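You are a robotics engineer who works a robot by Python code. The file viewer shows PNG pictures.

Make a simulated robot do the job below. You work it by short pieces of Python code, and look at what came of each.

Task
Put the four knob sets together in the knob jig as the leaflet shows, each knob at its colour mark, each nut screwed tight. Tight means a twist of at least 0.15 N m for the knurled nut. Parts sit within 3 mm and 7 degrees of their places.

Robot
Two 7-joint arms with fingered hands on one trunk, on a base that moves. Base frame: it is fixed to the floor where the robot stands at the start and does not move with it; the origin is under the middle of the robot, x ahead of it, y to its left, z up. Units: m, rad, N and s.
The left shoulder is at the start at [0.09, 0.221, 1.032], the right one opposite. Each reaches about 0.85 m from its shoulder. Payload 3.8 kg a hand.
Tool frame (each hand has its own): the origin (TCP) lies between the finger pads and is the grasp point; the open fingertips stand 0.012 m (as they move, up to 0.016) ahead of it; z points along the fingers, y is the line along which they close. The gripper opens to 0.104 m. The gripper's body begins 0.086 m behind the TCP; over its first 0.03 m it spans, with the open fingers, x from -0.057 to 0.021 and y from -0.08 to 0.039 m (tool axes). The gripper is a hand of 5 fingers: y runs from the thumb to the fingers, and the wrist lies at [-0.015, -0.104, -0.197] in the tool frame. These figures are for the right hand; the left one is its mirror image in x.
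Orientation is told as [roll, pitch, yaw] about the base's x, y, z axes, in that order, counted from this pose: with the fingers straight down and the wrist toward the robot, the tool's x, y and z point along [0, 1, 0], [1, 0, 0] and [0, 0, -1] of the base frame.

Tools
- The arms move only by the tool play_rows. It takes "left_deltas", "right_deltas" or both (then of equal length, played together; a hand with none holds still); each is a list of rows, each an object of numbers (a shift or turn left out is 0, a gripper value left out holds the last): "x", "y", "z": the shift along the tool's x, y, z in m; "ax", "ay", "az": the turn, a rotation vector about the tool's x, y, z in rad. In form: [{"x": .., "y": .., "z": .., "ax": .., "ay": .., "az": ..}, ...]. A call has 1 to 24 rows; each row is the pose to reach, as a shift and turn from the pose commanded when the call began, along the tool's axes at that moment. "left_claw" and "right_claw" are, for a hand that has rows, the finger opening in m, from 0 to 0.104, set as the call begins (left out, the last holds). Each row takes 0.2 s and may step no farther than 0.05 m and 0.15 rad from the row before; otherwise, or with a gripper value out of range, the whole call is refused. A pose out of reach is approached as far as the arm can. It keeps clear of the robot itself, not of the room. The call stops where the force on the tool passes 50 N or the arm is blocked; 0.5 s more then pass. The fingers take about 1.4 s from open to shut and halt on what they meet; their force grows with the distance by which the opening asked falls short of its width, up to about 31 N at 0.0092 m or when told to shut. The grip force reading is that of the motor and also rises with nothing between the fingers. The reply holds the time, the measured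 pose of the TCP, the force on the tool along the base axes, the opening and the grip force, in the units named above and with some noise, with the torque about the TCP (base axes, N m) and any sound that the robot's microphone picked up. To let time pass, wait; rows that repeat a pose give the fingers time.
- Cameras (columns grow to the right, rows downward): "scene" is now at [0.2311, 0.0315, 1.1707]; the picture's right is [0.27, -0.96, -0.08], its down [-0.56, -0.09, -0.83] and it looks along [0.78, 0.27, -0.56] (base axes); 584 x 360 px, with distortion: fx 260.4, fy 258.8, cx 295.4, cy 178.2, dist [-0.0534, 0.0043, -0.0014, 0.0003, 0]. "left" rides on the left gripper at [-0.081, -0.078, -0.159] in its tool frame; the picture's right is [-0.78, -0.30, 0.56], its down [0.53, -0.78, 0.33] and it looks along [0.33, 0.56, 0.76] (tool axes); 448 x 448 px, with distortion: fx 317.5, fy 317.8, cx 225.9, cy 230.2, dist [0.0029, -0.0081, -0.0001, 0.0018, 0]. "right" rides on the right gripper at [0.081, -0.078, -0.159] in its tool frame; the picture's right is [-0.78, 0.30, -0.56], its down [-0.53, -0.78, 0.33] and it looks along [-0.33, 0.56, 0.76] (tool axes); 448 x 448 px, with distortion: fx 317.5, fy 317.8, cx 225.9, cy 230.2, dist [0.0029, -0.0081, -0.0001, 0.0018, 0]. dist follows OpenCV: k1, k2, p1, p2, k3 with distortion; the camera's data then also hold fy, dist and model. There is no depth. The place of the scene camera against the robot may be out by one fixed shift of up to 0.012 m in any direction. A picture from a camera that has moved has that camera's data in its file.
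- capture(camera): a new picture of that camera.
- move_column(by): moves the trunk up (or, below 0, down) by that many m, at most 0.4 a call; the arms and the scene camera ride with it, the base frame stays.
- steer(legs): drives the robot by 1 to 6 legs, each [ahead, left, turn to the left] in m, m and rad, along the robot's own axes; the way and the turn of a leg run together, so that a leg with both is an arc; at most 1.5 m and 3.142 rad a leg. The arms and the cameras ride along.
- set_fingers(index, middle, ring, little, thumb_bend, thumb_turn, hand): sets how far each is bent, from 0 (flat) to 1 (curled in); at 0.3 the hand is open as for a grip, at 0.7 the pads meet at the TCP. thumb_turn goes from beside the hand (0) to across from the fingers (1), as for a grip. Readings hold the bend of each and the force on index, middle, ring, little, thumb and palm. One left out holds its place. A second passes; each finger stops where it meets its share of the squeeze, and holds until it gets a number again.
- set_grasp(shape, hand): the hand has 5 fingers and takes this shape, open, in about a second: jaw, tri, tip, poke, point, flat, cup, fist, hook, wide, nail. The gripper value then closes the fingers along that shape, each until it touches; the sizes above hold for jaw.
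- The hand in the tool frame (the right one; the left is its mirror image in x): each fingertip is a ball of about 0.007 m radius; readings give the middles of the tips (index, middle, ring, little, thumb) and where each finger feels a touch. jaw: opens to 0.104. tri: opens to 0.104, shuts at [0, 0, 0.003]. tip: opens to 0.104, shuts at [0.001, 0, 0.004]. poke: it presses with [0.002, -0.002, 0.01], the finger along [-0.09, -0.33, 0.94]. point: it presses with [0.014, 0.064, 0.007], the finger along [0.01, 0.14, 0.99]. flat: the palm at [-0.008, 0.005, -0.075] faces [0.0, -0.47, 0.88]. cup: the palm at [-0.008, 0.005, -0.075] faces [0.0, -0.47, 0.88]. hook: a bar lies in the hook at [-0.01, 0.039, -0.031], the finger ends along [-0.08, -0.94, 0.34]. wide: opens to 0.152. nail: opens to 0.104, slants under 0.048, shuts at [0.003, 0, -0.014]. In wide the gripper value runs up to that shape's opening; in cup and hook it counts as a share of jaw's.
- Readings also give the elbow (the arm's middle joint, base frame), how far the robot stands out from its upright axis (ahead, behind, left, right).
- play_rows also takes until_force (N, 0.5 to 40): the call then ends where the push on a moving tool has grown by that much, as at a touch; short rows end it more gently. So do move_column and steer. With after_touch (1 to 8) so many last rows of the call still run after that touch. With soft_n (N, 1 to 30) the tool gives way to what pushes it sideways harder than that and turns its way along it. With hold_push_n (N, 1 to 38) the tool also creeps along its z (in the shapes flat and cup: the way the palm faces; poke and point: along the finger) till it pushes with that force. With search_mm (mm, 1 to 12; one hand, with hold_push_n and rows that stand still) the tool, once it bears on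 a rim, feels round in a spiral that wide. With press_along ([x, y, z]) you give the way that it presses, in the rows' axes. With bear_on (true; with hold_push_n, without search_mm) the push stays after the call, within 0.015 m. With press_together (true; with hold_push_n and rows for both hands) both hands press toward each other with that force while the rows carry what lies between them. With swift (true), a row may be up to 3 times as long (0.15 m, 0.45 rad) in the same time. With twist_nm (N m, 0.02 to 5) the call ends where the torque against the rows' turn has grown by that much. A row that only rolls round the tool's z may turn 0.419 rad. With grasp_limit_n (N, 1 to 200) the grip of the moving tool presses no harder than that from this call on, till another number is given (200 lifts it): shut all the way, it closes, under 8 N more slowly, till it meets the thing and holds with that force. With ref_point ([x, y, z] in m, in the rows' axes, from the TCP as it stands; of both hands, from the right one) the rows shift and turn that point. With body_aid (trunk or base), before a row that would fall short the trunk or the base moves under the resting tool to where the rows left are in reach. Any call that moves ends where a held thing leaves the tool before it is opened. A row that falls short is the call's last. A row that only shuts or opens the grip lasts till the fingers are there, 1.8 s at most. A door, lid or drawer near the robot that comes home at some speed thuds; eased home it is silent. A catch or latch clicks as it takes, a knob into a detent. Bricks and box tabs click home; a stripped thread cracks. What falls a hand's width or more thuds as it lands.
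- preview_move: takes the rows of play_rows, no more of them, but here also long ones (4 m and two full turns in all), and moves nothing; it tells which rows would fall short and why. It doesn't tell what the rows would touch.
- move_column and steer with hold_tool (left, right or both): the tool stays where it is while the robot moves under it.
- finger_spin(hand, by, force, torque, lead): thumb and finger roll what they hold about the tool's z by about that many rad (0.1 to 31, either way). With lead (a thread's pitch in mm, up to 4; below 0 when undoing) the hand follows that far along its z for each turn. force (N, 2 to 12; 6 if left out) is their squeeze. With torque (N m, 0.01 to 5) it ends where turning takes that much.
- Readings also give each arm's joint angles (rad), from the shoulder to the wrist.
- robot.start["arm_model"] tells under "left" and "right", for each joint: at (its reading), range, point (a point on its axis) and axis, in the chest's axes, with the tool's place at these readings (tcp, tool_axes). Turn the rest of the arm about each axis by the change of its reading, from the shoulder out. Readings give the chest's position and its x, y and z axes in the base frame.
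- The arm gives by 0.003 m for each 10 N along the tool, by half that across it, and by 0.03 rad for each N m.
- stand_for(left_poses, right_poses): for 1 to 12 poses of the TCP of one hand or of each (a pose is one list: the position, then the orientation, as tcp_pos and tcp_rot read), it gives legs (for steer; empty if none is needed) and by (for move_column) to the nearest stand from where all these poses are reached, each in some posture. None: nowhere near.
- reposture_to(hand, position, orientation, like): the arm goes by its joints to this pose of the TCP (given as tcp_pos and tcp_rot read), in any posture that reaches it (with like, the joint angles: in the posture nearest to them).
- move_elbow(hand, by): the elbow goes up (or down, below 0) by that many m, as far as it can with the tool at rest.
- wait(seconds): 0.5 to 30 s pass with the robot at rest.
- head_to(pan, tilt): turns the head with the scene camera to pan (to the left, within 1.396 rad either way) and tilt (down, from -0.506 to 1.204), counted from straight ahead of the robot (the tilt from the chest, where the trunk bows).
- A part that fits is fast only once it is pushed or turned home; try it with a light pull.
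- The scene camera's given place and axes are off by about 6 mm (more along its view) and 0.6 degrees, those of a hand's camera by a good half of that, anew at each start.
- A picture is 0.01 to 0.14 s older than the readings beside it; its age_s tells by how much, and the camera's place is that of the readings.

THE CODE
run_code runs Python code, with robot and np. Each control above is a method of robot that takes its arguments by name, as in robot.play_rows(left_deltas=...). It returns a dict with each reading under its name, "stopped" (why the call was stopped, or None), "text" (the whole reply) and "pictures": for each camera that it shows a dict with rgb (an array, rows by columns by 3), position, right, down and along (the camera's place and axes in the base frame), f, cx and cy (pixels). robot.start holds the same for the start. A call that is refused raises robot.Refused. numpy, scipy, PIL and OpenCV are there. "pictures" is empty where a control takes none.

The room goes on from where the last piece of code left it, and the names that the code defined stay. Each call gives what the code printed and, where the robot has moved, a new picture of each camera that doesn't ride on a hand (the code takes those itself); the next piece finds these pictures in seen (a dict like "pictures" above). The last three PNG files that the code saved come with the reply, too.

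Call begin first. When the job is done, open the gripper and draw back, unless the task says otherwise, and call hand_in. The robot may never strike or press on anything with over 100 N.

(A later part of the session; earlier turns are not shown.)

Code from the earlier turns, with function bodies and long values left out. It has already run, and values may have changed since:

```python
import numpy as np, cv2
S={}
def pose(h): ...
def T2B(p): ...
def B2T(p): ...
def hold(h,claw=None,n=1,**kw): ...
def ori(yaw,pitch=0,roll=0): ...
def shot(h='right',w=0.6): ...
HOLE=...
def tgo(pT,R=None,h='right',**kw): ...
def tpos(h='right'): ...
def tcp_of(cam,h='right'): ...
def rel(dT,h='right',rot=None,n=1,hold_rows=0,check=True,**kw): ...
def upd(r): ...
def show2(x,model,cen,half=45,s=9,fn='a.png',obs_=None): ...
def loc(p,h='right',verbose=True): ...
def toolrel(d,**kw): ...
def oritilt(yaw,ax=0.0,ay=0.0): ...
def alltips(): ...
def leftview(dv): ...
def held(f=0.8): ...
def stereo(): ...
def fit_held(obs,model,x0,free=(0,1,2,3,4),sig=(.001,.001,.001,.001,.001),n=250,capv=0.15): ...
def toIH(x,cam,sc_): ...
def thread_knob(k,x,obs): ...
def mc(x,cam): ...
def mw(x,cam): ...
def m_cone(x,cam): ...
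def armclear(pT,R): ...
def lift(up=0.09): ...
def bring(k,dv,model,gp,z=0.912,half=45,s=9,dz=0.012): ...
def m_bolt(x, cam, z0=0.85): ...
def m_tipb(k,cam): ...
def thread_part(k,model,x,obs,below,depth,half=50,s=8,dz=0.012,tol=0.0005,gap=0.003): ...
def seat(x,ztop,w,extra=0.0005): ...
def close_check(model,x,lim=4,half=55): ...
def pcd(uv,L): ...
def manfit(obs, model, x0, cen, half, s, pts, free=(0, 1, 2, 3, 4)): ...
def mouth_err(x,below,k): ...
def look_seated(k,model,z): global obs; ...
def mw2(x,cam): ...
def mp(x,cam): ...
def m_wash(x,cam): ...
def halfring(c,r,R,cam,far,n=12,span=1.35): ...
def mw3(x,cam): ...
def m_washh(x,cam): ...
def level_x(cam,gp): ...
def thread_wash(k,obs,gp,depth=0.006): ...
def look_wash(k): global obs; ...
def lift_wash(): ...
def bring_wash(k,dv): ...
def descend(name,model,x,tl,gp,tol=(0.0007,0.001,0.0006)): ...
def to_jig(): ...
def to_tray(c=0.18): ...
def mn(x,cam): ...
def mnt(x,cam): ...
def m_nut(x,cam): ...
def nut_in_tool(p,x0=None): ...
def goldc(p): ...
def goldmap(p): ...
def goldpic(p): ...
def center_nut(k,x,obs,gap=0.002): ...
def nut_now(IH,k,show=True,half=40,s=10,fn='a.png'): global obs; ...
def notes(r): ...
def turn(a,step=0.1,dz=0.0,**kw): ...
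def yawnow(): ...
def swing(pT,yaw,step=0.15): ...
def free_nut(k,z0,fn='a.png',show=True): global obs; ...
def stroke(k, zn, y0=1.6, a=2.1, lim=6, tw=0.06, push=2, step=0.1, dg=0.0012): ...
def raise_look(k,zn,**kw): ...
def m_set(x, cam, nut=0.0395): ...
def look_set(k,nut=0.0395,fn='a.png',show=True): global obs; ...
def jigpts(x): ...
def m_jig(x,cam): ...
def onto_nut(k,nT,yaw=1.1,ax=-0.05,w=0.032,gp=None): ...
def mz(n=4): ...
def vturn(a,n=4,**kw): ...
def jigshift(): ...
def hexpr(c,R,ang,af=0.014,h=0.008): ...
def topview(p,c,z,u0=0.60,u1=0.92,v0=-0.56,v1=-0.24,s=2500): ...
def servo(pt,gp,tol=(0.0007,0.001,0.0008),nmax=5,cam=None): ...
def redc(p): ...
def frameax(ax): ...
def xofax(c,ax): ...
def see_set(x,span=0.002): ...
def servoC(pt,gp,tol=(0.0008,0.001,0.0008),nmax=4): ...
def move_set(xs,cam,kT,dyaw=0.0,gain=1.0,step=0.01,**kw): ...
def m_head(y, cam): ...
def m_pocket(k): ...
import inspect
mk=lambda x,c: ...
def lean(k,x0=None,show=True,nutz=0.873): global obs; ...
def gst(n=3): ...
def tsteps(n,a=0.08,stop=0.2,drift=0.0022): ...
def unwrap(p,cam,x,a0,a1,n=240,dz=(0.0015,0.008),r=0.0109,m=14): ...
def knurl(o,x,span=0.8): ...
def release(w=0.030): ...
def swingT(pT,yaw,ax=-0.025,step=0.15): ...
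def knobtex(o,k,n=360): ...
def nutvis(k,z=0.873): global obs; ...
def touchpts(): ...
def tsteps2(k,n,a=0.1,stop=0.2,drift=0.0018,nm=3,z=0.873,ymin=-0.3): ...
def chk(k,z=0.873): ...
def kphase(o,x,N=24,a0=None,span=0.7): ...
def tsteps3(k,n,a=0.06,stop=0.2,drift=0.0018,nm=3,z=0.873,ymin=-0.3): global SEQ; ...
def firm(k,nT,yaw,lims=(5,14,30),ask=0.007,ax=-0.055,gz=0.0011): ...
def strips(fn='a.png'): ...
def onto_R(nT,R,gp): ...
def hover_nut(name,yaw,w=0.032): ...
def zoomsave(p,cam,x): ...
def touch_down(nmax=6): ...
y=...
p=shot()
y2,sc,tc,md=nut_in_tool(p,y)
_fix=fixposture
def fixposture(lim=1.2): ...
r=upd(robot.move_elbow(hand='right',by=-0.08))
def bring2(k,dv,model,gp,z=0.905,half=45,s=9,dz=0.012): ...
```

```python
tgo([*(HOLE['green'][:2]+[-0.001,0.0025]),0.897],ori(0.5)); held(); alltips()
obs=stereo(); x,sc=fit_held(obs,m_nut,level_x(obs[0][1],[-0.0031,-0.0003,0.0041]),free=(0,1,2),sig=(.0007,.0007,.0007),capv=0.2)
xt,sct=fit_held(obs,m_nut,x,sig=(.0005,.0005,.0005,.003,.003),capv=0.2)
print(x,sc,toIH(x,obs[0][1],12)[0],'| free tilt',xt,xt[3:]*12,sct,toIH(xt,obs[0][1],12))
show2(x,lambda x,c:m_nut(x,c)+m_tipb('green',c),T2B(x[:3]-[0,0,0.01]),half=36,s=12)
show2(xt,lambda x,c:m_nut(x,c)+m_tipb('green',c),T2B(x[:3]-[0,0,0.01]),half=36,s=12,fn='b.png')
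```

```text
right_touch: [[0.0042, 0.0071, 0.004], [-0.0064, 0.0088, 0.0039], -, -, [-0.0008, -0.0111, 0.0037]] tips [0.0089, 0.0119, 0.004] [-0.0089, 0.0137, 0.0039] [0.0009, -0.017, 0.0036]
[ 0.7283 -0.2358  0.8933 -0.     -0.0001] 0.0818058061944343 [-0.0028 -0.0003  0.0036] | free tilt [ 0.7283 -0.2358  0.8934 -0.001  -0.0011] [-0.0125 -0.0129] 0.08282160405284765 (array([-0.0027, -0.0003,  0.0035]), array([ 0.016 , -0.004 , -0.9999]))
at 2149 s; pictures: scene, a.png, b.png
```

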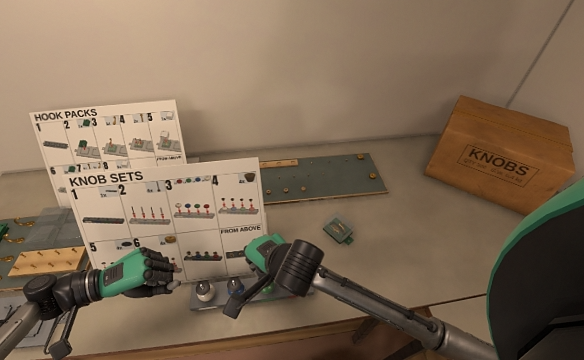

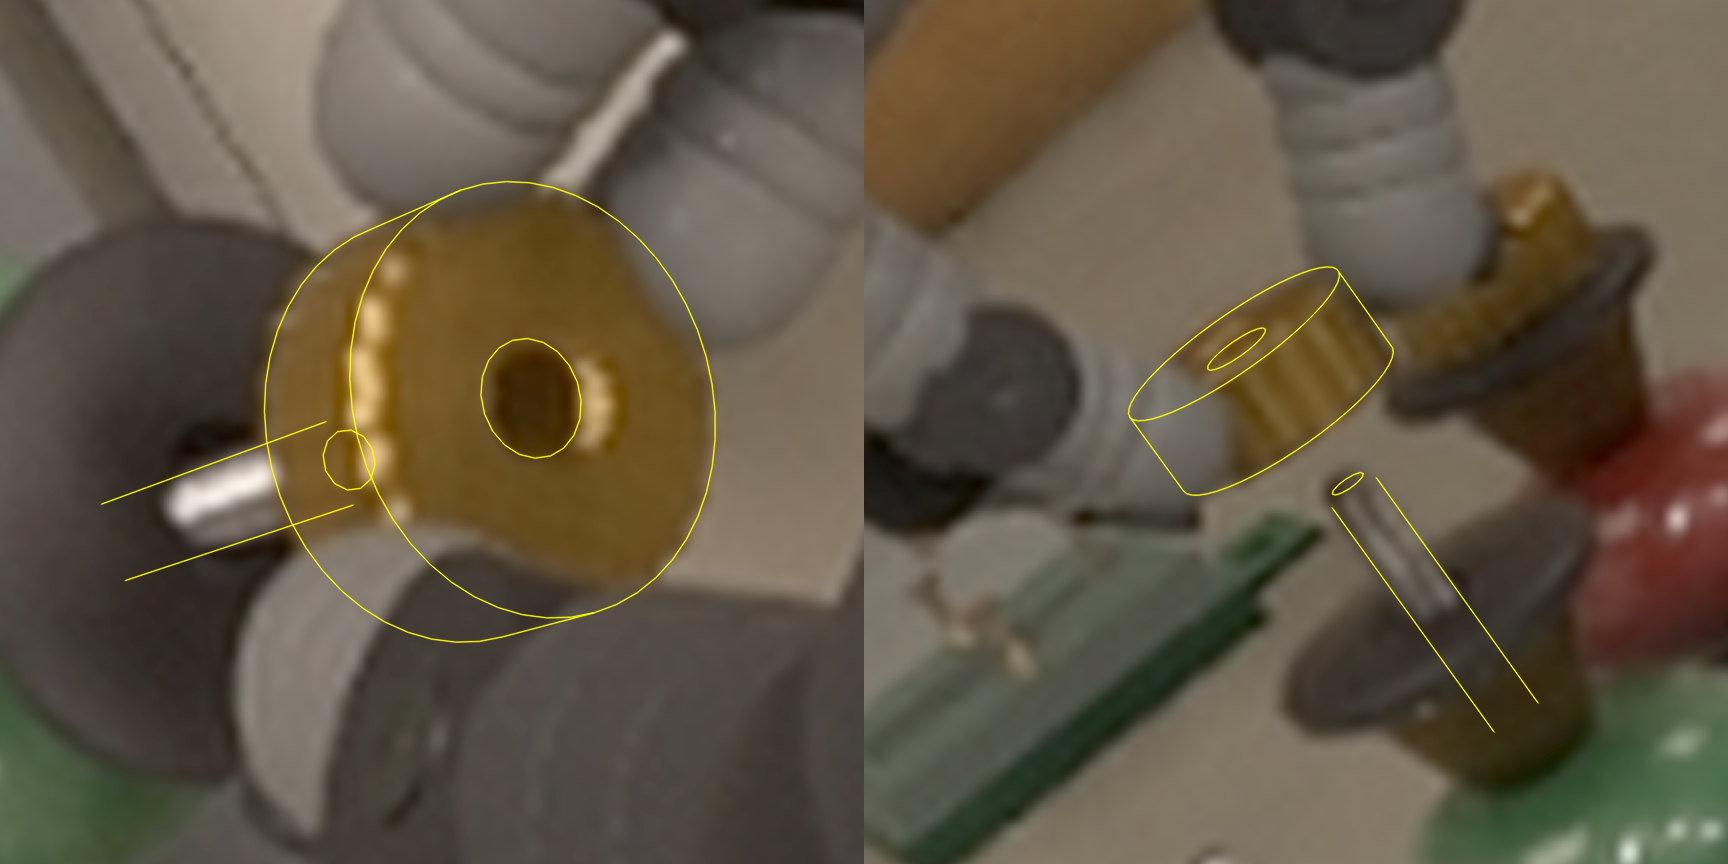

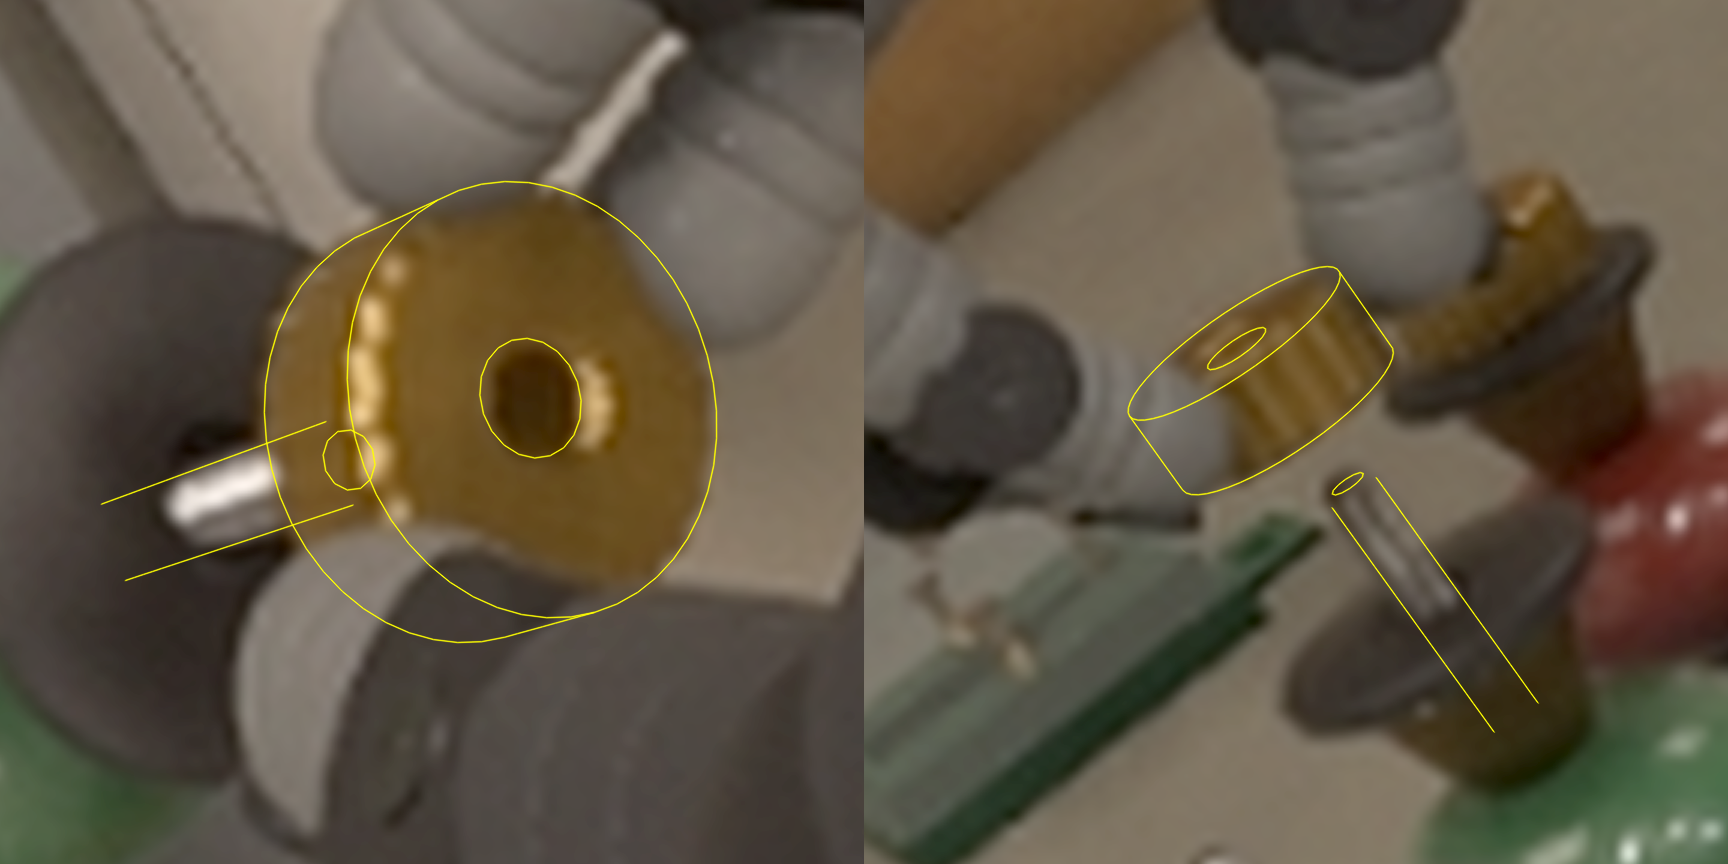

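```python
x,obs,e=center_nut('green',x,obs); IH=toIH(x,obs[0][1],12)
show2(x,lambda x,c:m_nut(x,c)+m_tipb('green',c),T2B(x[:3]-[0,0,0.01]),half=36,s=12,fn='b.png')
if np.abs(e[:2]).max()<0.0007:
    r=rel([-e[0]*0.5,-e[1]*0.5,-e[2]-0.003],n=6,until_force=2); print(r['stopped']); x2=nut_now(IH,'green')
```

```text
mouth - tip mm [-0.  -0.   1.6] tilt [-0.    -0.001] sc 0.081 in tool [-2.8 -0.3  3.6]
mouth - tip mm [ 0.1 -0.   1.7] tilt [0.001 0.007] sc 0.083 in tool [-2.9 -0.1  4.1]
None
nut [ 0.7279 -0.2352  0.8827] mouth-tip [ 0.7  0.2 -3.5] in tool [-2.9  0.4  4.5] sc 0.091 F [0.11, 0.66, -0.18] [1.6, 3.4, 0.0, 0.1, 4.6, 0.1]
at 2154 s; pictures: scene, b.png, a.png
```

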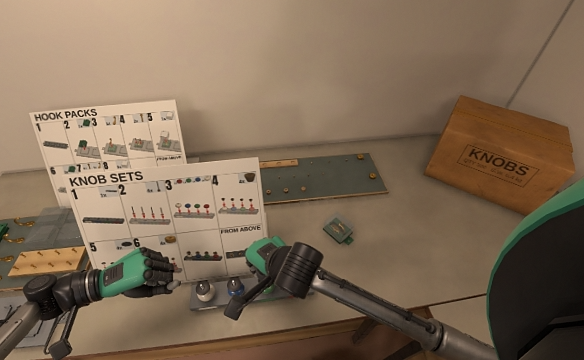

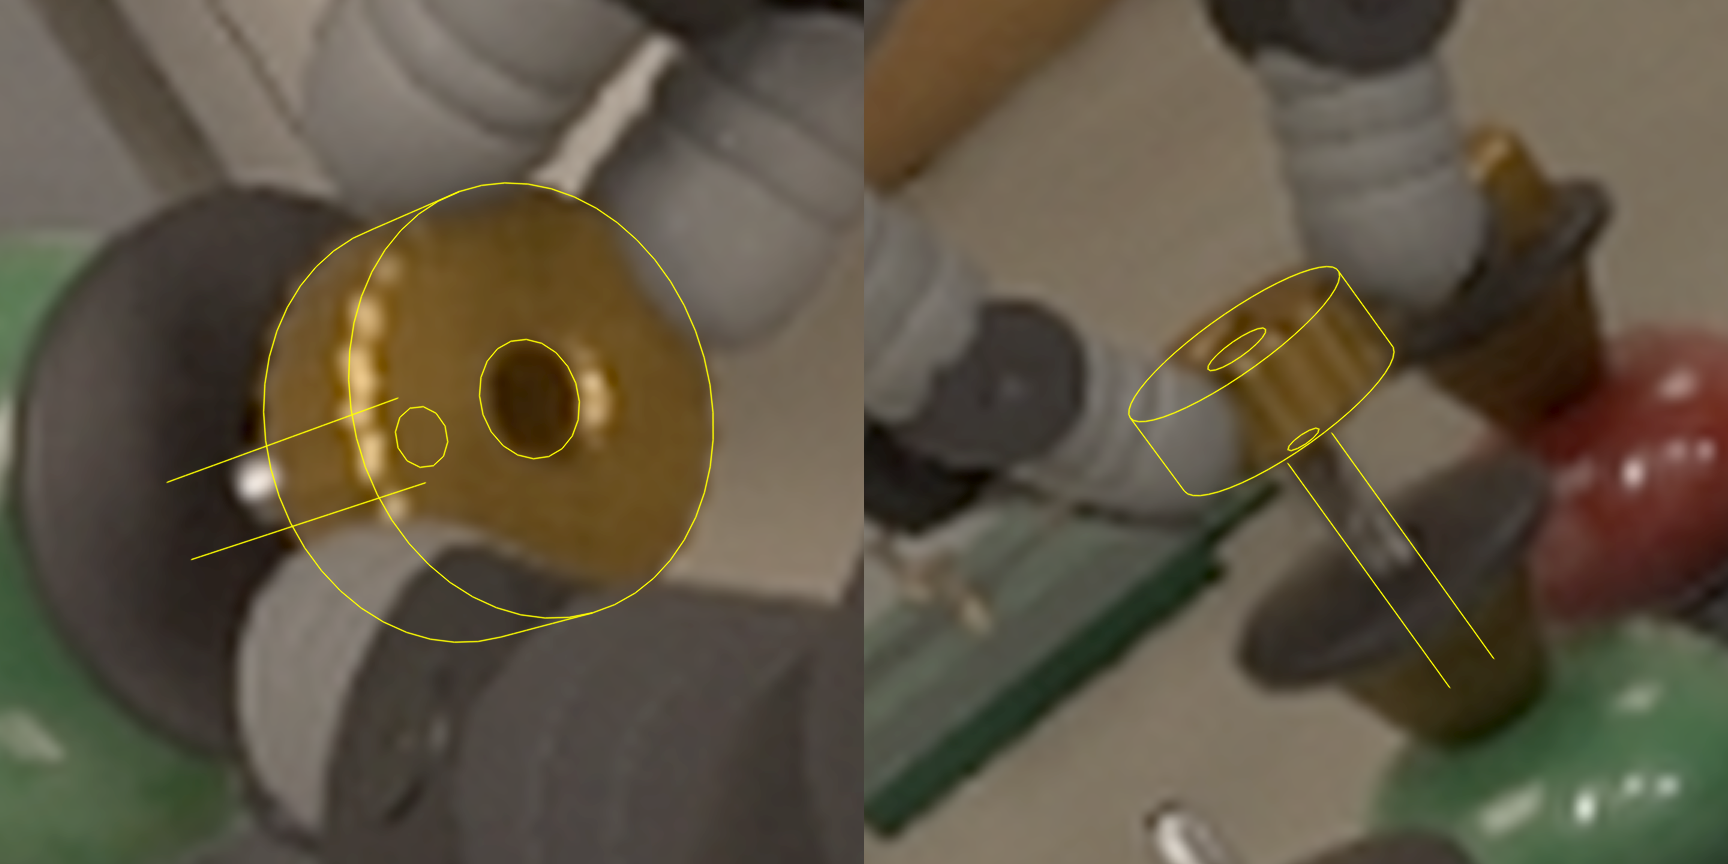

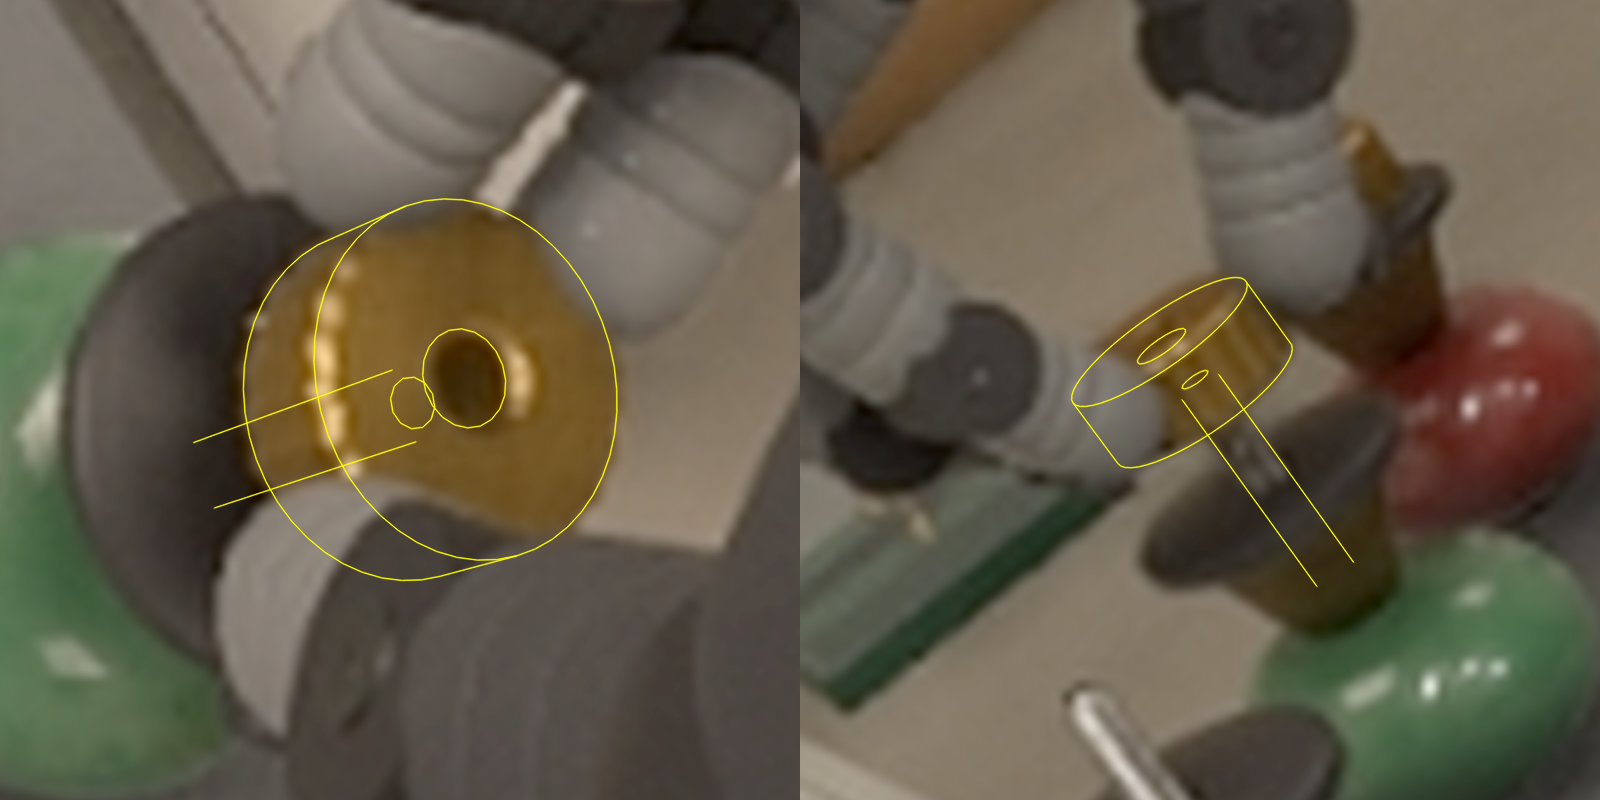

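```python
r=rel([0,0,-0.0075],n=10,until_force=2); print(r['stopped']); x2=nut_now(IH,'green'); alltips()
for y in (1.6,-0.4): print(y,armclear([*HOLE['green'][:2],0.877],ori(y)))
print(tpos('left'))
```

```text
None
nut [ 0.7277 -0.235   0.8765] mouth-tip [ 0.5  0.3 -9.7] in tool [-2.8  0.3  3.9] sc 0.088 F [-0.3, 0.03, 0.05] [1.7, 3.6, 0.0, 0.0, 4.9, 0.0]
   right_touch: [[0.0052, 0.0085, 0.0038], [-0.0075, 0.0098, 0.0044], -, -, [-0.0005, -0.0109, 0.004]] tips [0.0089, 0.0131, 0.0048] [-0.0089, 0.0137, 0.0039] [-0.0004, -0.0154, 0.0039]
1.6 (np.float64(2.9229194542817985e-16), array([ 0.29,  0.82, -0.9 ,  1.87,  1.1 , -0.85, -0.64]), (0.052, np.float64(0.452), np.float64(0.063)))
-0.4 (np.float64(1.8563135518846407e-16), array([-0.21,  0.05, -0.6 ,  1.91, -0.7 , -1.51,  1.26]), (0.049, np.float64(0.48), np.float64(0.063)))
[ 0.7327 -0.0552  0.9066]
at 2156 s; pictures: scene, a.png
```

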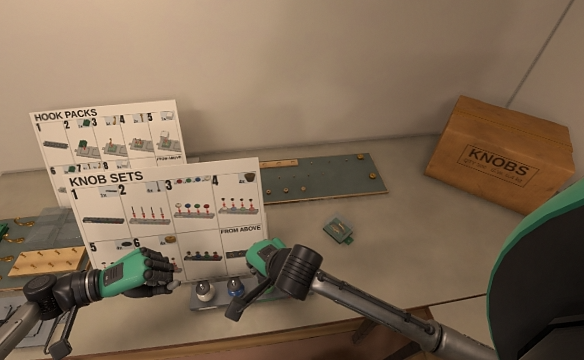

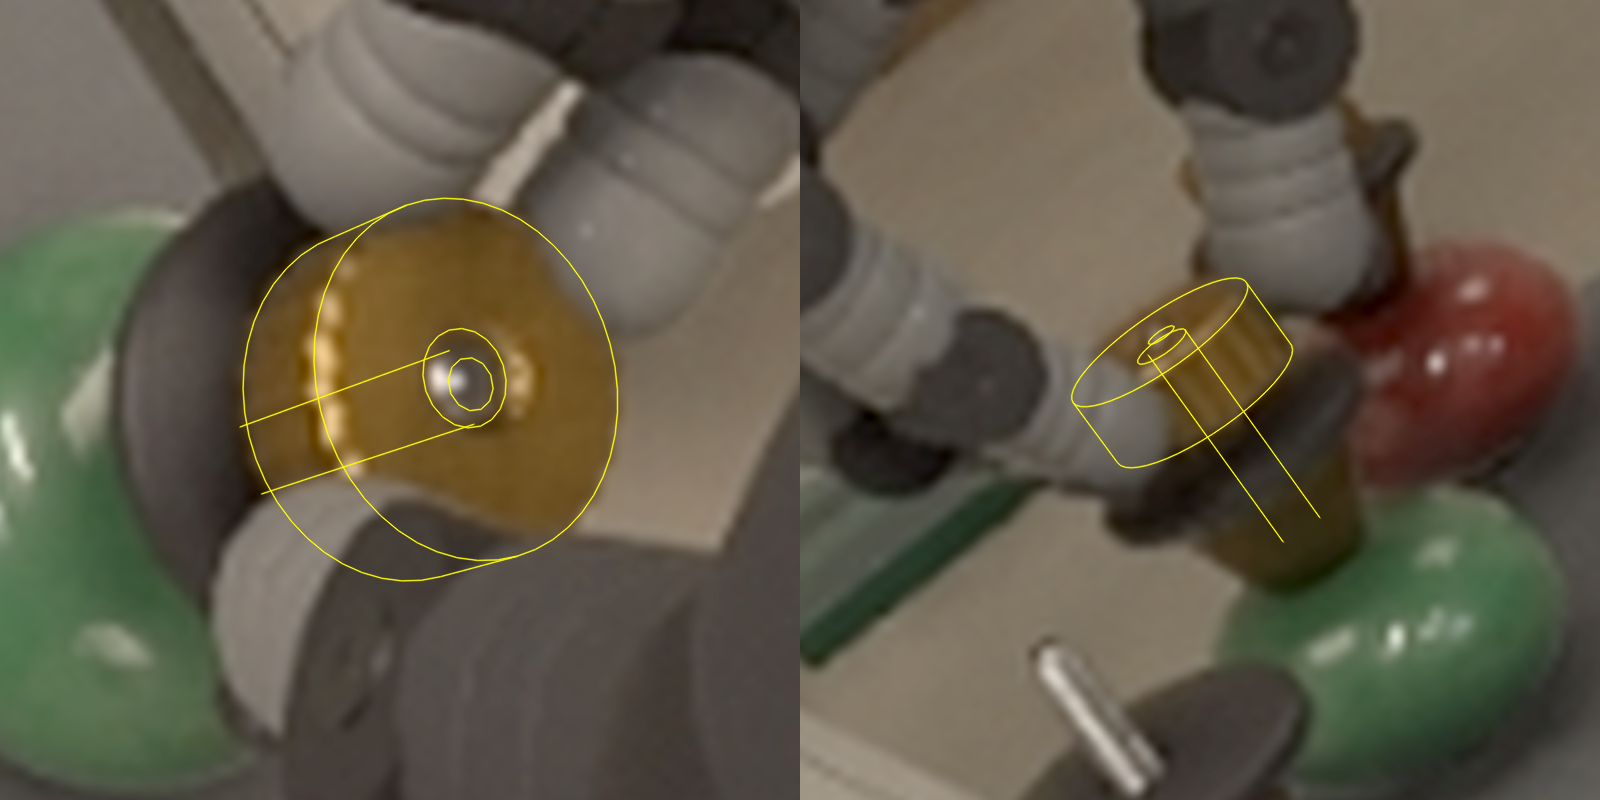

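```python
r=rel([-0.0003,0,-0.002],n=4,until_force=2); print(r['stopped']); x2=nut_now(IH,'green',show=False)
ih=toIH(x2,obs[0][1],12)[0]
r=turn(0.7,step=0.1,hold_push_n=2,twist_nm=0.06,ref_point=[float(ih[0]),float(ih[1]),float(ih[2])]); x2=nut_now(IH,'green',show=False)
hold('right',0.032,n=1,grasp_limit_n=200); x2=free_nut('green',0.8765)
```

```text
> stopped in row 4 (right hand): the force on the tool changed by as much as was asked; the commanded pose now lies on the row's line, as far along as the tool got
stopped in row 4 (right hand): the force on the tool changed by as much as was asked; the commanded pose now lies on the row's line, as far along as the tool got
nut [ 0.7276 -0.2351  0.8766] mouth-tip [ 0.5  0.2 -9.6] in tool [-2.8  0.2  3.4] sc 0.084 F [-0.33, 0.17, 1.79] [2.0, 3.7, 0.0, 0.0, 5.1, 0.1]
turn 0.7 -> [ 0.7283 -0.2325  0.8787] yaw -0.199 F [0.3, 0.3, 1.8] M [0.02, -0.03, 0.01] [1.7, 3.8, 0.0, 0.0, 3.7] ["right joints allow a turn about the tool's z of: [0.0, -4.887]"]
nut [ 0.727  -0.2352  0.8767] mouth-tip [-0.1  0.2 -9.5] in tool [-3.5 -0.3  2.7] sc 0.081 F [0.34, 0.15, 1.82] [1.3, 3.3, 0.1, 0.1, 3.4, 0.1]
free nut [ 0.7273 -0.2354  0.8767] sc 0.133 in tool [-3.5 -0.1  2.3]
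at 2163 s; pictures: scene, a.png
```

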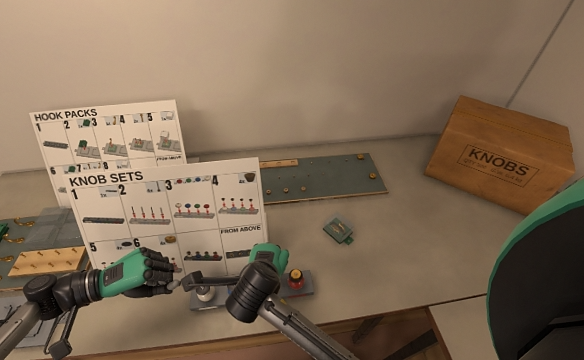

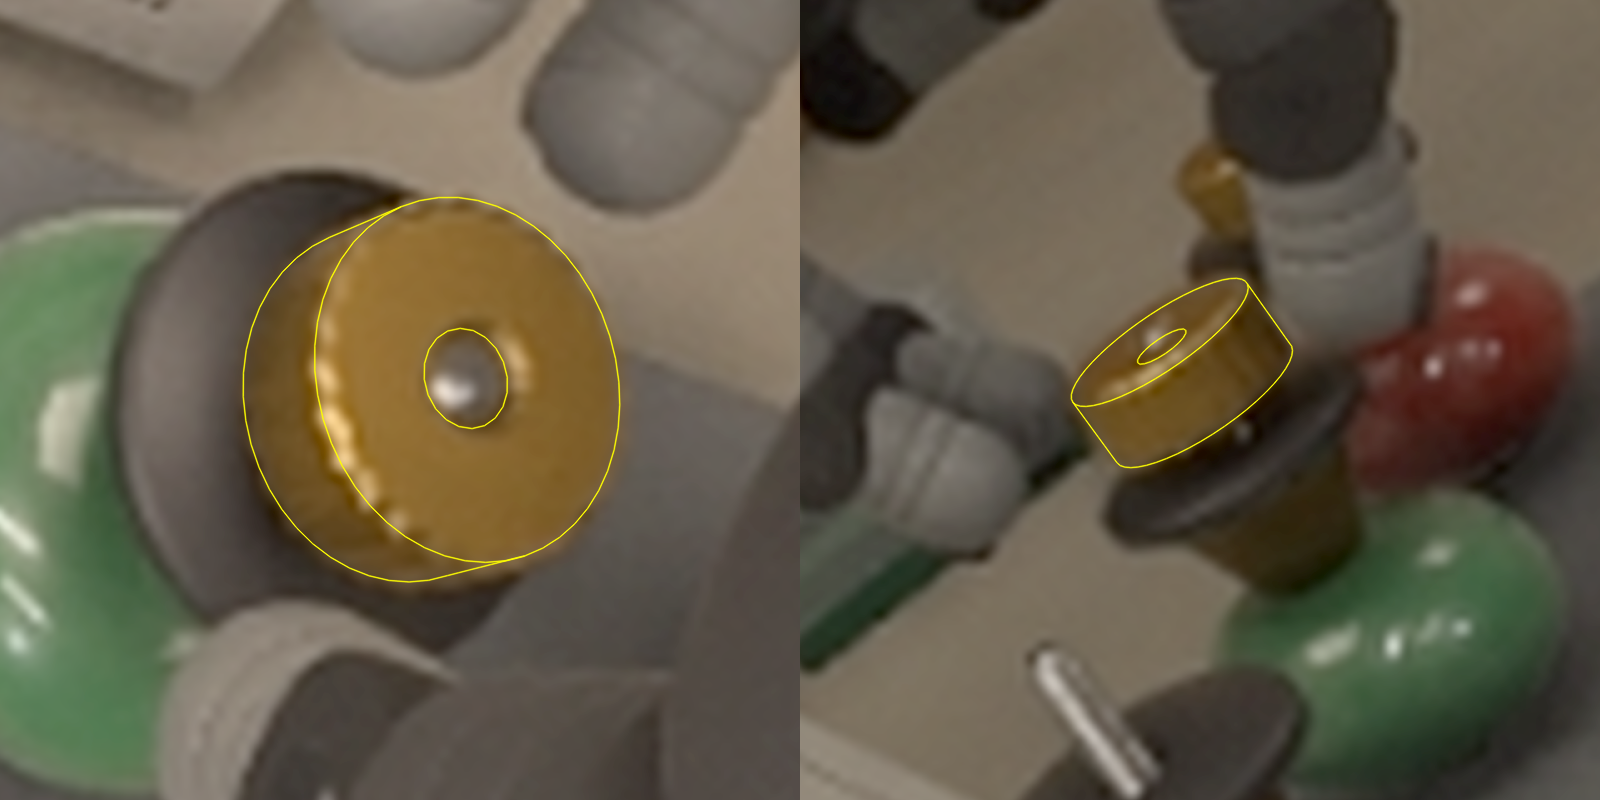

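```python
def stroke2(k,zn,y0=1.7,y1=0.0,lim=8,tw=0.06,push=1.5,ax=-0.02):
    dg=max(0.0006,0.0024-(zn-0.873)); c=HOLE[k][:2]+CORR
    R=oritilt(y0,ax,0); pT=np.r_[c,zn]-B2T(R@np.array([-0.0003,-0.0008,dg]))
    swingT(pT+[0,0,0.0005],y0,ax=ax)
    for i in range(3):
        p=shot(w=0.5); cm=loc(p,verbose=False); t,Rr=tcp_of(cm); e=Rr.T@(T2B(np.r_[c,zn])-t)-np.array([-0.0003,-0.0008,dg])
        if (np.abs(e)<[0.0008,0.0009,0.0006]).all() or i==2: break
        toolrel(e*0.8,n=2)
    hold('right',0.008,n=1,grasp_limit_n=lim); hold('right',n=1); f=S['right_finger forces']
    if min(f[0],f[1],f[4])<0.3: print('uneven',f); alltips()
    a=yawnow()-y1; n=int(np.ceil(a/0.1)); p0,Ra=pose('right'); axv=Ra.T@np.array([0,0,-1.0])
    rows=[dict(zip(('ax','ay','az'),map(float,axv*a*(i+1)/n))) for i in range(n)]
    r=upd(robot.play_rows(right_deltas=rows,hold_push_n=push,twist_nm=tw,ref_point=[-0.0003,-0.0008,0.002])); st_=r['stopped']; done=y0-yawnow()
    f2=S['right_finger forces']; M=S['right_moment']; F=S['right_force']
    x,ih,sc=nutvis(k,zn)
    hold('right',0.030,n=1,grasp_limit_n=200)
    x2,ih2,sc2=nutvis(k,zn)
    print('turned %.2f'%done,'Mz',M[2],'Fz',F[2],'f',[f2[j] for j in (0,1,4)],'held',np.round(ih*1000,1),'free',np.round((x2[:2]-HOLE[k][:2])*1000,1),round(x2[2],4),round(sc2,2),st_ or '')
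    return st_,done,x2,ih,sc2
def rundown(k,zn,n,zstop=0.8737,**kw):
    for i in range(n):
        st_,done,x2,ih,sc=stroke2(k,zn,**kw); zp=zn-done*0.0008/2/np.pi; zn=0.6*zp+0.4*x2[2]
        if st_ or sc<0.1 or np.abs(x2[:2]-HOLE[k][:2]).max()>0.0018 or abs(ih[0])>0.003 or zn<zstop: break
    show2(x2,m_nut,T2B(x2[:3]-[0,0,0.012]),half=45,s=9); print('zn',round(zn,4)); return zn
CORR=np.array([0.0002,0.0])
VERB=False
zn=rundown('green',0.8767,3)
```

```text
turned 1.70 Mz -0.01 Fz 1.9 f [3.7, 3.8, 7.4] held [-0.3  1.7  0.3] free [0.2 0.1] 0.8765 0.14 
turned 1.70 Mz 0.04 Fz 3.2 f [3.3, 3.5, 6.4] held [-0.7  1.6  0. ] free [0.3 0.2] 0.8762 0.13 
turned 1.70 Mz 0.02 Fz 1.8 f [4.0, 3.1, 7.1] held [-0.   1.8  0.7] free [0.2 0. ] 0.876 0.14 
zn 0.876
at 2203 s; pictures: scene, a.png
```

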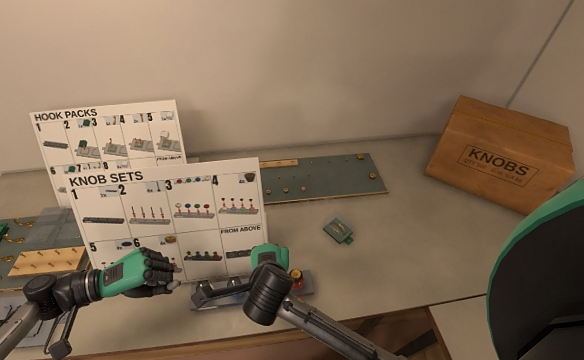

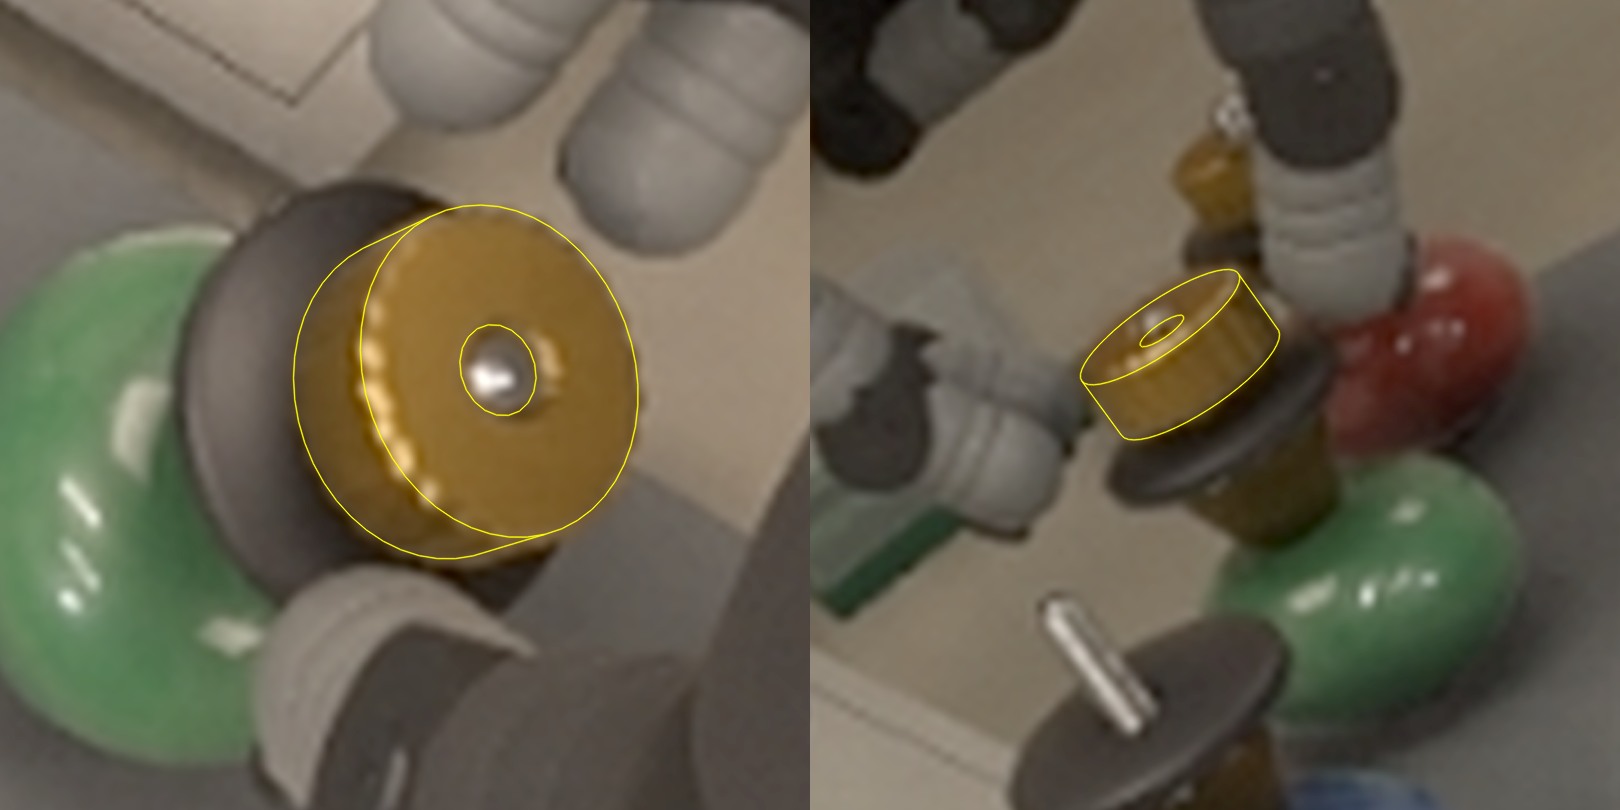

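```python
src=inspect.getsource(stroke2).replace('-0.0003,-0.0008','-0.0003,0.0011'); exec(src)
zn=rundown('green',zn,11,zstop=0.8738)
```

```text
turned 1.70 Mz 0.02 Fz 1.7 f [4.9, 3.4, 6.9] held [-0.5  1.   0.2] free [0.1 0. ] 0.8758 0.14 
turned 1.69 Mz 0.05 Fz 0.6 f [4.0, 3.0, 6.4] held [-0.5  1.4  0.5] free [ 0.2 -0. ] 0.8754 0.13 
turned 1.70 Mz -0.03 Fz 2.5 f [4.3, 2.4, 5.5] held [0.3 2.5 0.8] free [0.1 0.1] 0.8753 0.14 
turned 1.70 Mz 0.02 Fz 1.2 f [4.3, 5.7, 7.5] held [0.7 0.4 0.5] free [0.2 0.1] 0.8751 0.14 
turned 1.70 Mz 0.02 Fz 1.3 f [3.4, 5.2, 5.3] held [-1.7  1.1 -0.2] free [0.2 0. ] 0.8749 0.14 
turned 1.70 Mz 0.02 Fz 2.8 f [4.0, 4.8, 6.4] held [-0.8  0.6  0.6] free [ 0.2 -0.2] 0.8747 0.14 
turned 1.70 Mz 0.02 Fz 1.0 f [3.9, 4.4, 7.4] held [-0.4  1.4  0.1] free [0.  0.2] 0.8747 0.14 
turned 1.70 Mz 0.01 Fz 0.8 f [3.9, 3.6, 6.1] held [-1.   1.6  0.3] free [0.2 0.2] 0.8745 0.13 
turned 1.70 Mz 0.04 Fz 1.9 f [2.6, 3.1, 4.9] held [-0.2  1.3  0.7] free [ 0.1 -0.1] 0.8742 0.14 
turned 1.71 Mz -0.01 Fz 0.2 f [3.4, 3.9, 6.2] held [-0.2  1.9  1.8] free [0.1 0.1] 0.874 0.14 
turned 1.70 Mz 0.03 Fz 3.0 f [3.6, 5.1, 7.5] held [-0.1  1.   1.1] free [0.2 0. ] 0.8738 0.13 
zn 0.8738
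at 2345 s; pictures: scene, a.png
```

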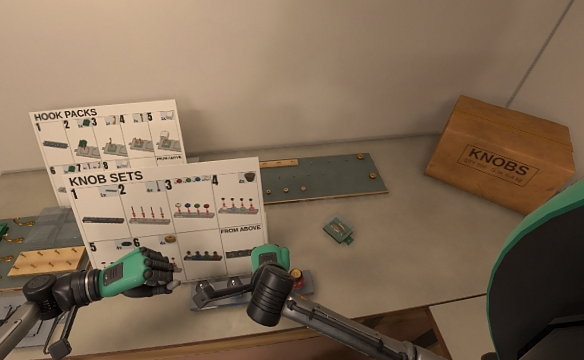

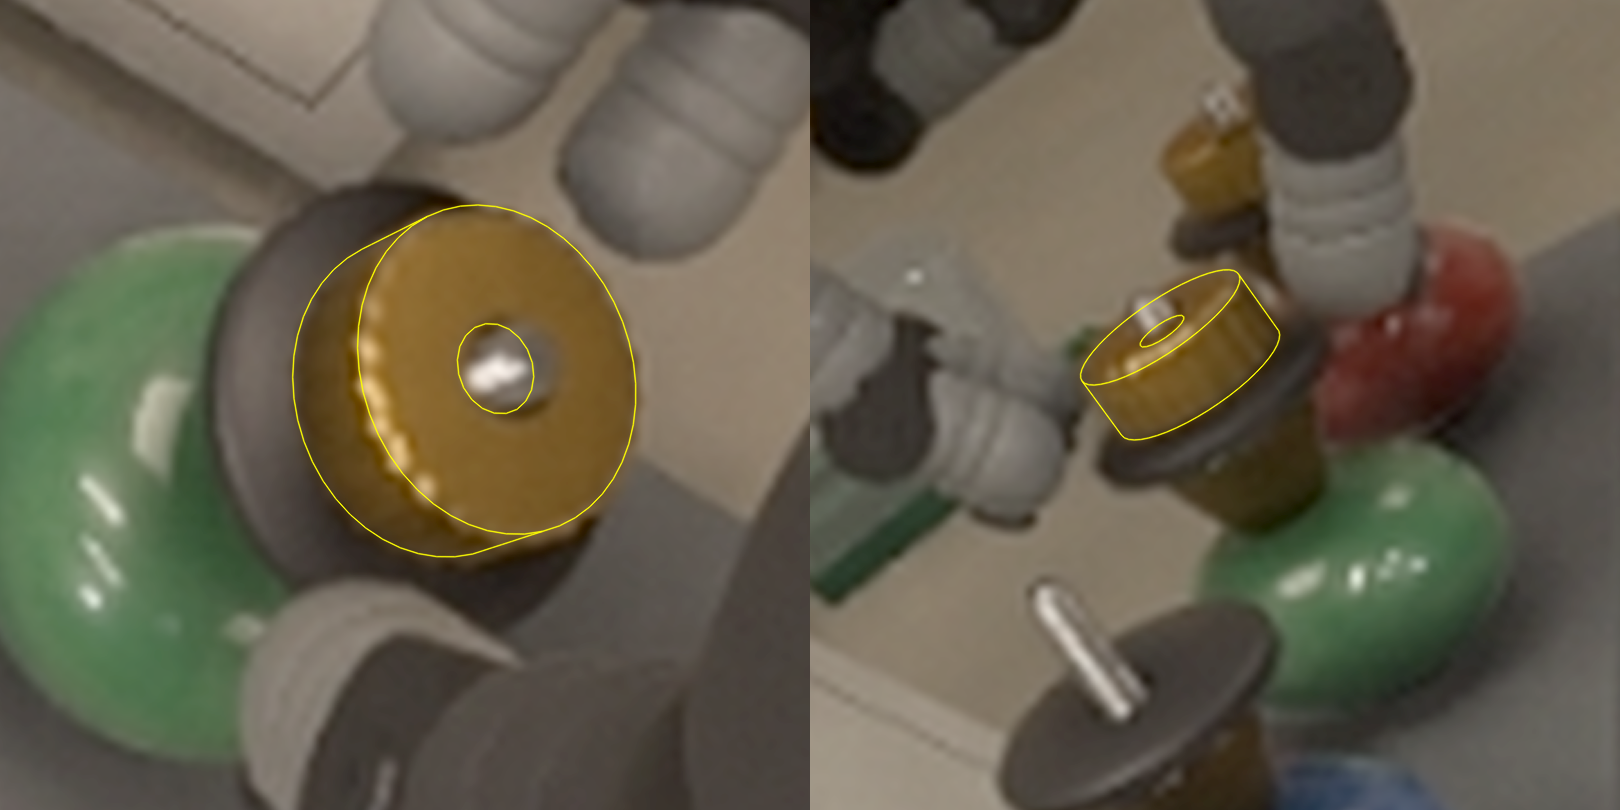

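```python
def reshape(k,shape,w=0.030):
    swingT(np.r_[HOLE[k][:2],tpos()[2]+0.001],0.9); rel([0,0,0.93-tpos()[2]],n=6)
    upd(robot.set_grasp(shape=shape,hand='right')); hold('right',w,n=1,grasp_limit_n=200)
    tgo([*HOLE[k][:2],0.90],ori(0.9))
def firm2(k,zn,yaw,lims=(5,14,30),ask=0.0085,ax=-0.045,gz=0.0014,push=0.0008):
    nT=np.r_[HOLE[k][:2]+CORR,zn]
    if tpos()[2]<zn+0.012: swingT(np.r_[nT[:2],nT[2]+0.0025],yaw,ax=ax)
    onto_nut(k,nT,yaw=yaw,ax=ax,w=0.030,gp=np.array([0.0,-0.0001,gz]))
    for lim in lims:
        r=hold('right',ask if lim==lims[0] else None,n=3 if lim==lims[0] else 1,grasp_limit_n=lim); x,ih,sc=nutvis(k,zn)
        if abs(ih[0])>0.0016 or r['stopped']: print('open',ih,r['stopped']); hold('right',0.030,n=1,grasp_limit_n=200); return False
    if push: rel([0,0,-push],n=2)
    chk(k,zn); return True
def letgo(k,zn):
    F=mz(1)[1][2]
    if F>0.4: rel([0,0,min(0.0012,0.0002+F*0.0003)],n=2)
    hold('right',0.030,n=1,grasp_limit_n=200); return chk(k,zn)
reshape('green','tip')
if firm2('green',zn,1.65,lims=(5,14,18),ask=0.009,push=0.0005):
    res=tsteps3('green',9,a=0.2,stop=0.07,drift=0.002,nm=2,z=zn,ymin=-0.02); print(res)
    x,ih=letgo('green',zn)
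show2(x,m_nut,T2B(x[:3]-[0,0,0.012]),half=45,s=9)
```

```text
nut - wanted, tool mm [ 0.6 -0.2  0.2] 2
open [ 0.0019 -0.0004  0.0015] None
at 2364 s; pictures: scene, a.png
```

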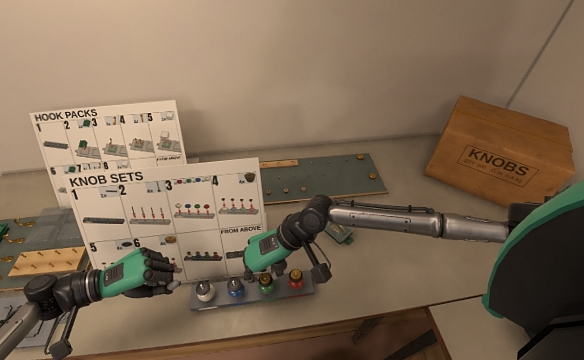

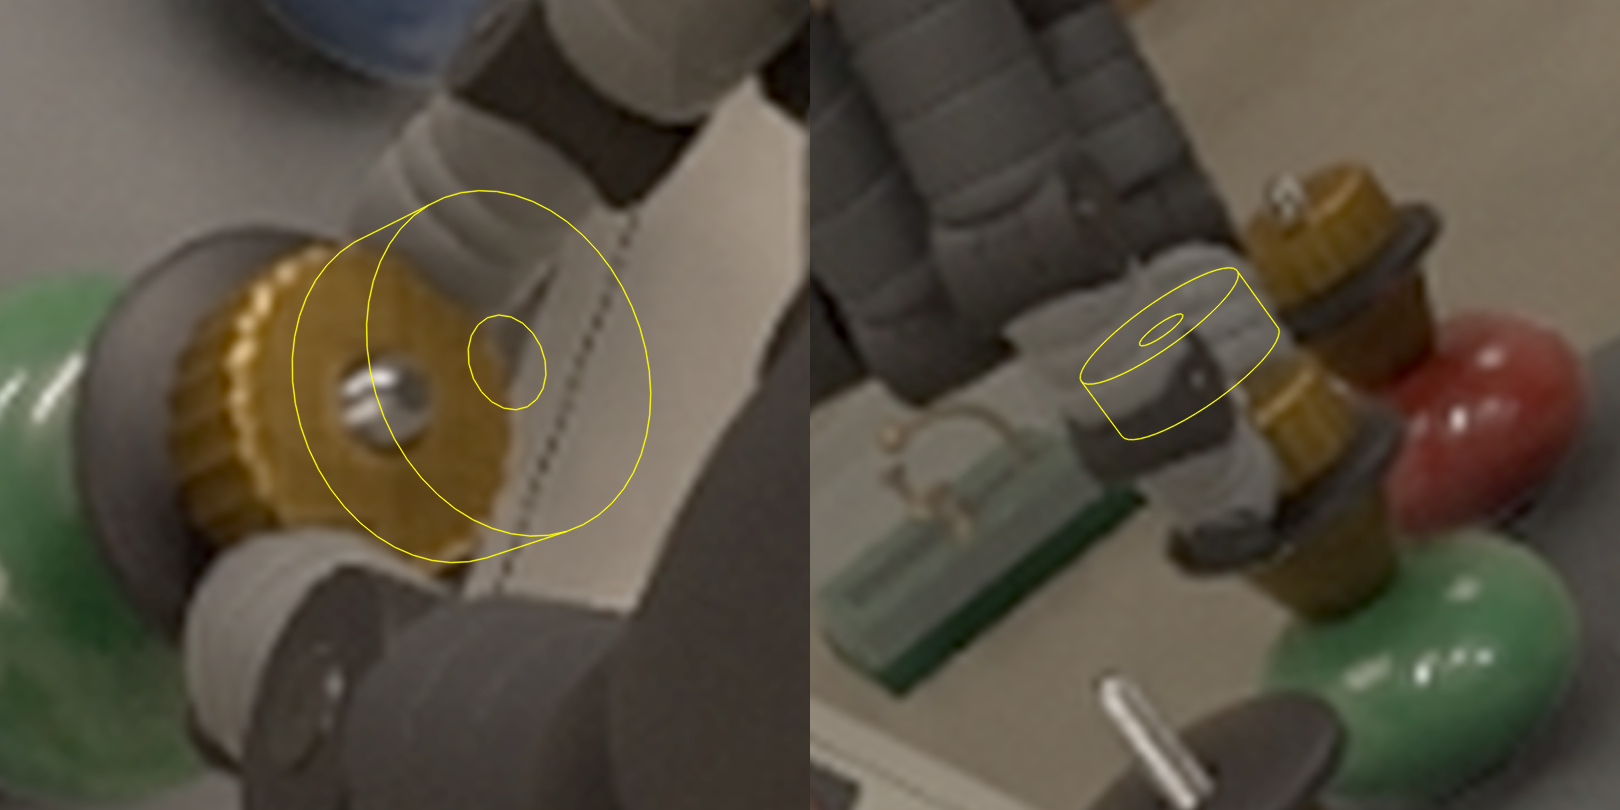

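```python
exec(inspect.getsource(onto_nut).replace('[0.0006,0.0007,0.0004]','[0.00035,0.0007,0.0004]').replace('range(6)','range(8)').replace('i==5','i==7'))
exec(inspect.getsource(firm2).replace('np.array([0.0,-0.0001,gz])','np.array([-0.0002,-0.0001,gz])'))
x,ih=chk('green',zn)
if firm2('green',zn,1.45,lims=(5,14,18),ask=0.009,push=0.0005):
    res=tsteps3('green',9,a=0.2,stop=0.07,drift=0.002,nm=2,z=zn,ymin=-0.02); print(res)
x,ih=letgo('green',zn)
show2(x,m_nut,T2B(x[:3]-[0,0,0.012]),half=45,s=9)
```

```text
yaw 1.65 M [-0.01  0.02 -0.02] F [0.3 0.  0.1] w 0.0297 f 0.1 0.0 0.0 I [ 0.2 21.2  4.5] T [  0.  -23.3   2.9] 
    nut in tool [0.3 0.  2.1] off [0.5 0.4] 0.8735 0.123
nut - wanted, tool mm [-0.1 -0.4 -0. ] 5
yaw 1.453 M [ 0.02  -0.015  0.01 ] F [0.2 0.  0.1] w 0.0147 f 16.7 0.0 16.5 I [ 4.4 14.3  3.4] T [  2.6 -16.7   2.5]  [[0.0046, 0.0097, 0.004], -, -, -, [0.0029, -0.0117, 0.0031]]
    nut in tool [ 3.3 -0.2  1.4] off [-3.7 -0.1] 0.8742 0.099
yaw 1.25 Mz 0.010 Mxy [ 0.005 -0.015] F [0.4 0.1 0.2] f 16.5 16.5 nut [ 2.6 -0.3  2. ] 0.8739 tx 4.4 2.6 tz [3.5, 2.6] ph 0.037 4.0  
drift
yaw 1.255 M [-0.005 -0.02  -0.005] F [-0.2 -0.1  0.2] w 0.027 f 0.0 0.0 0.1 I [-0.1 21.5  5. ] T [ -0.2 -23.    3.1] 
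    nut in tool [-0.1 -0.2  2.8] off [ 0.2 -0.3] 0.8736 0.128
at 2387 s; pictures: scene, a.png
```

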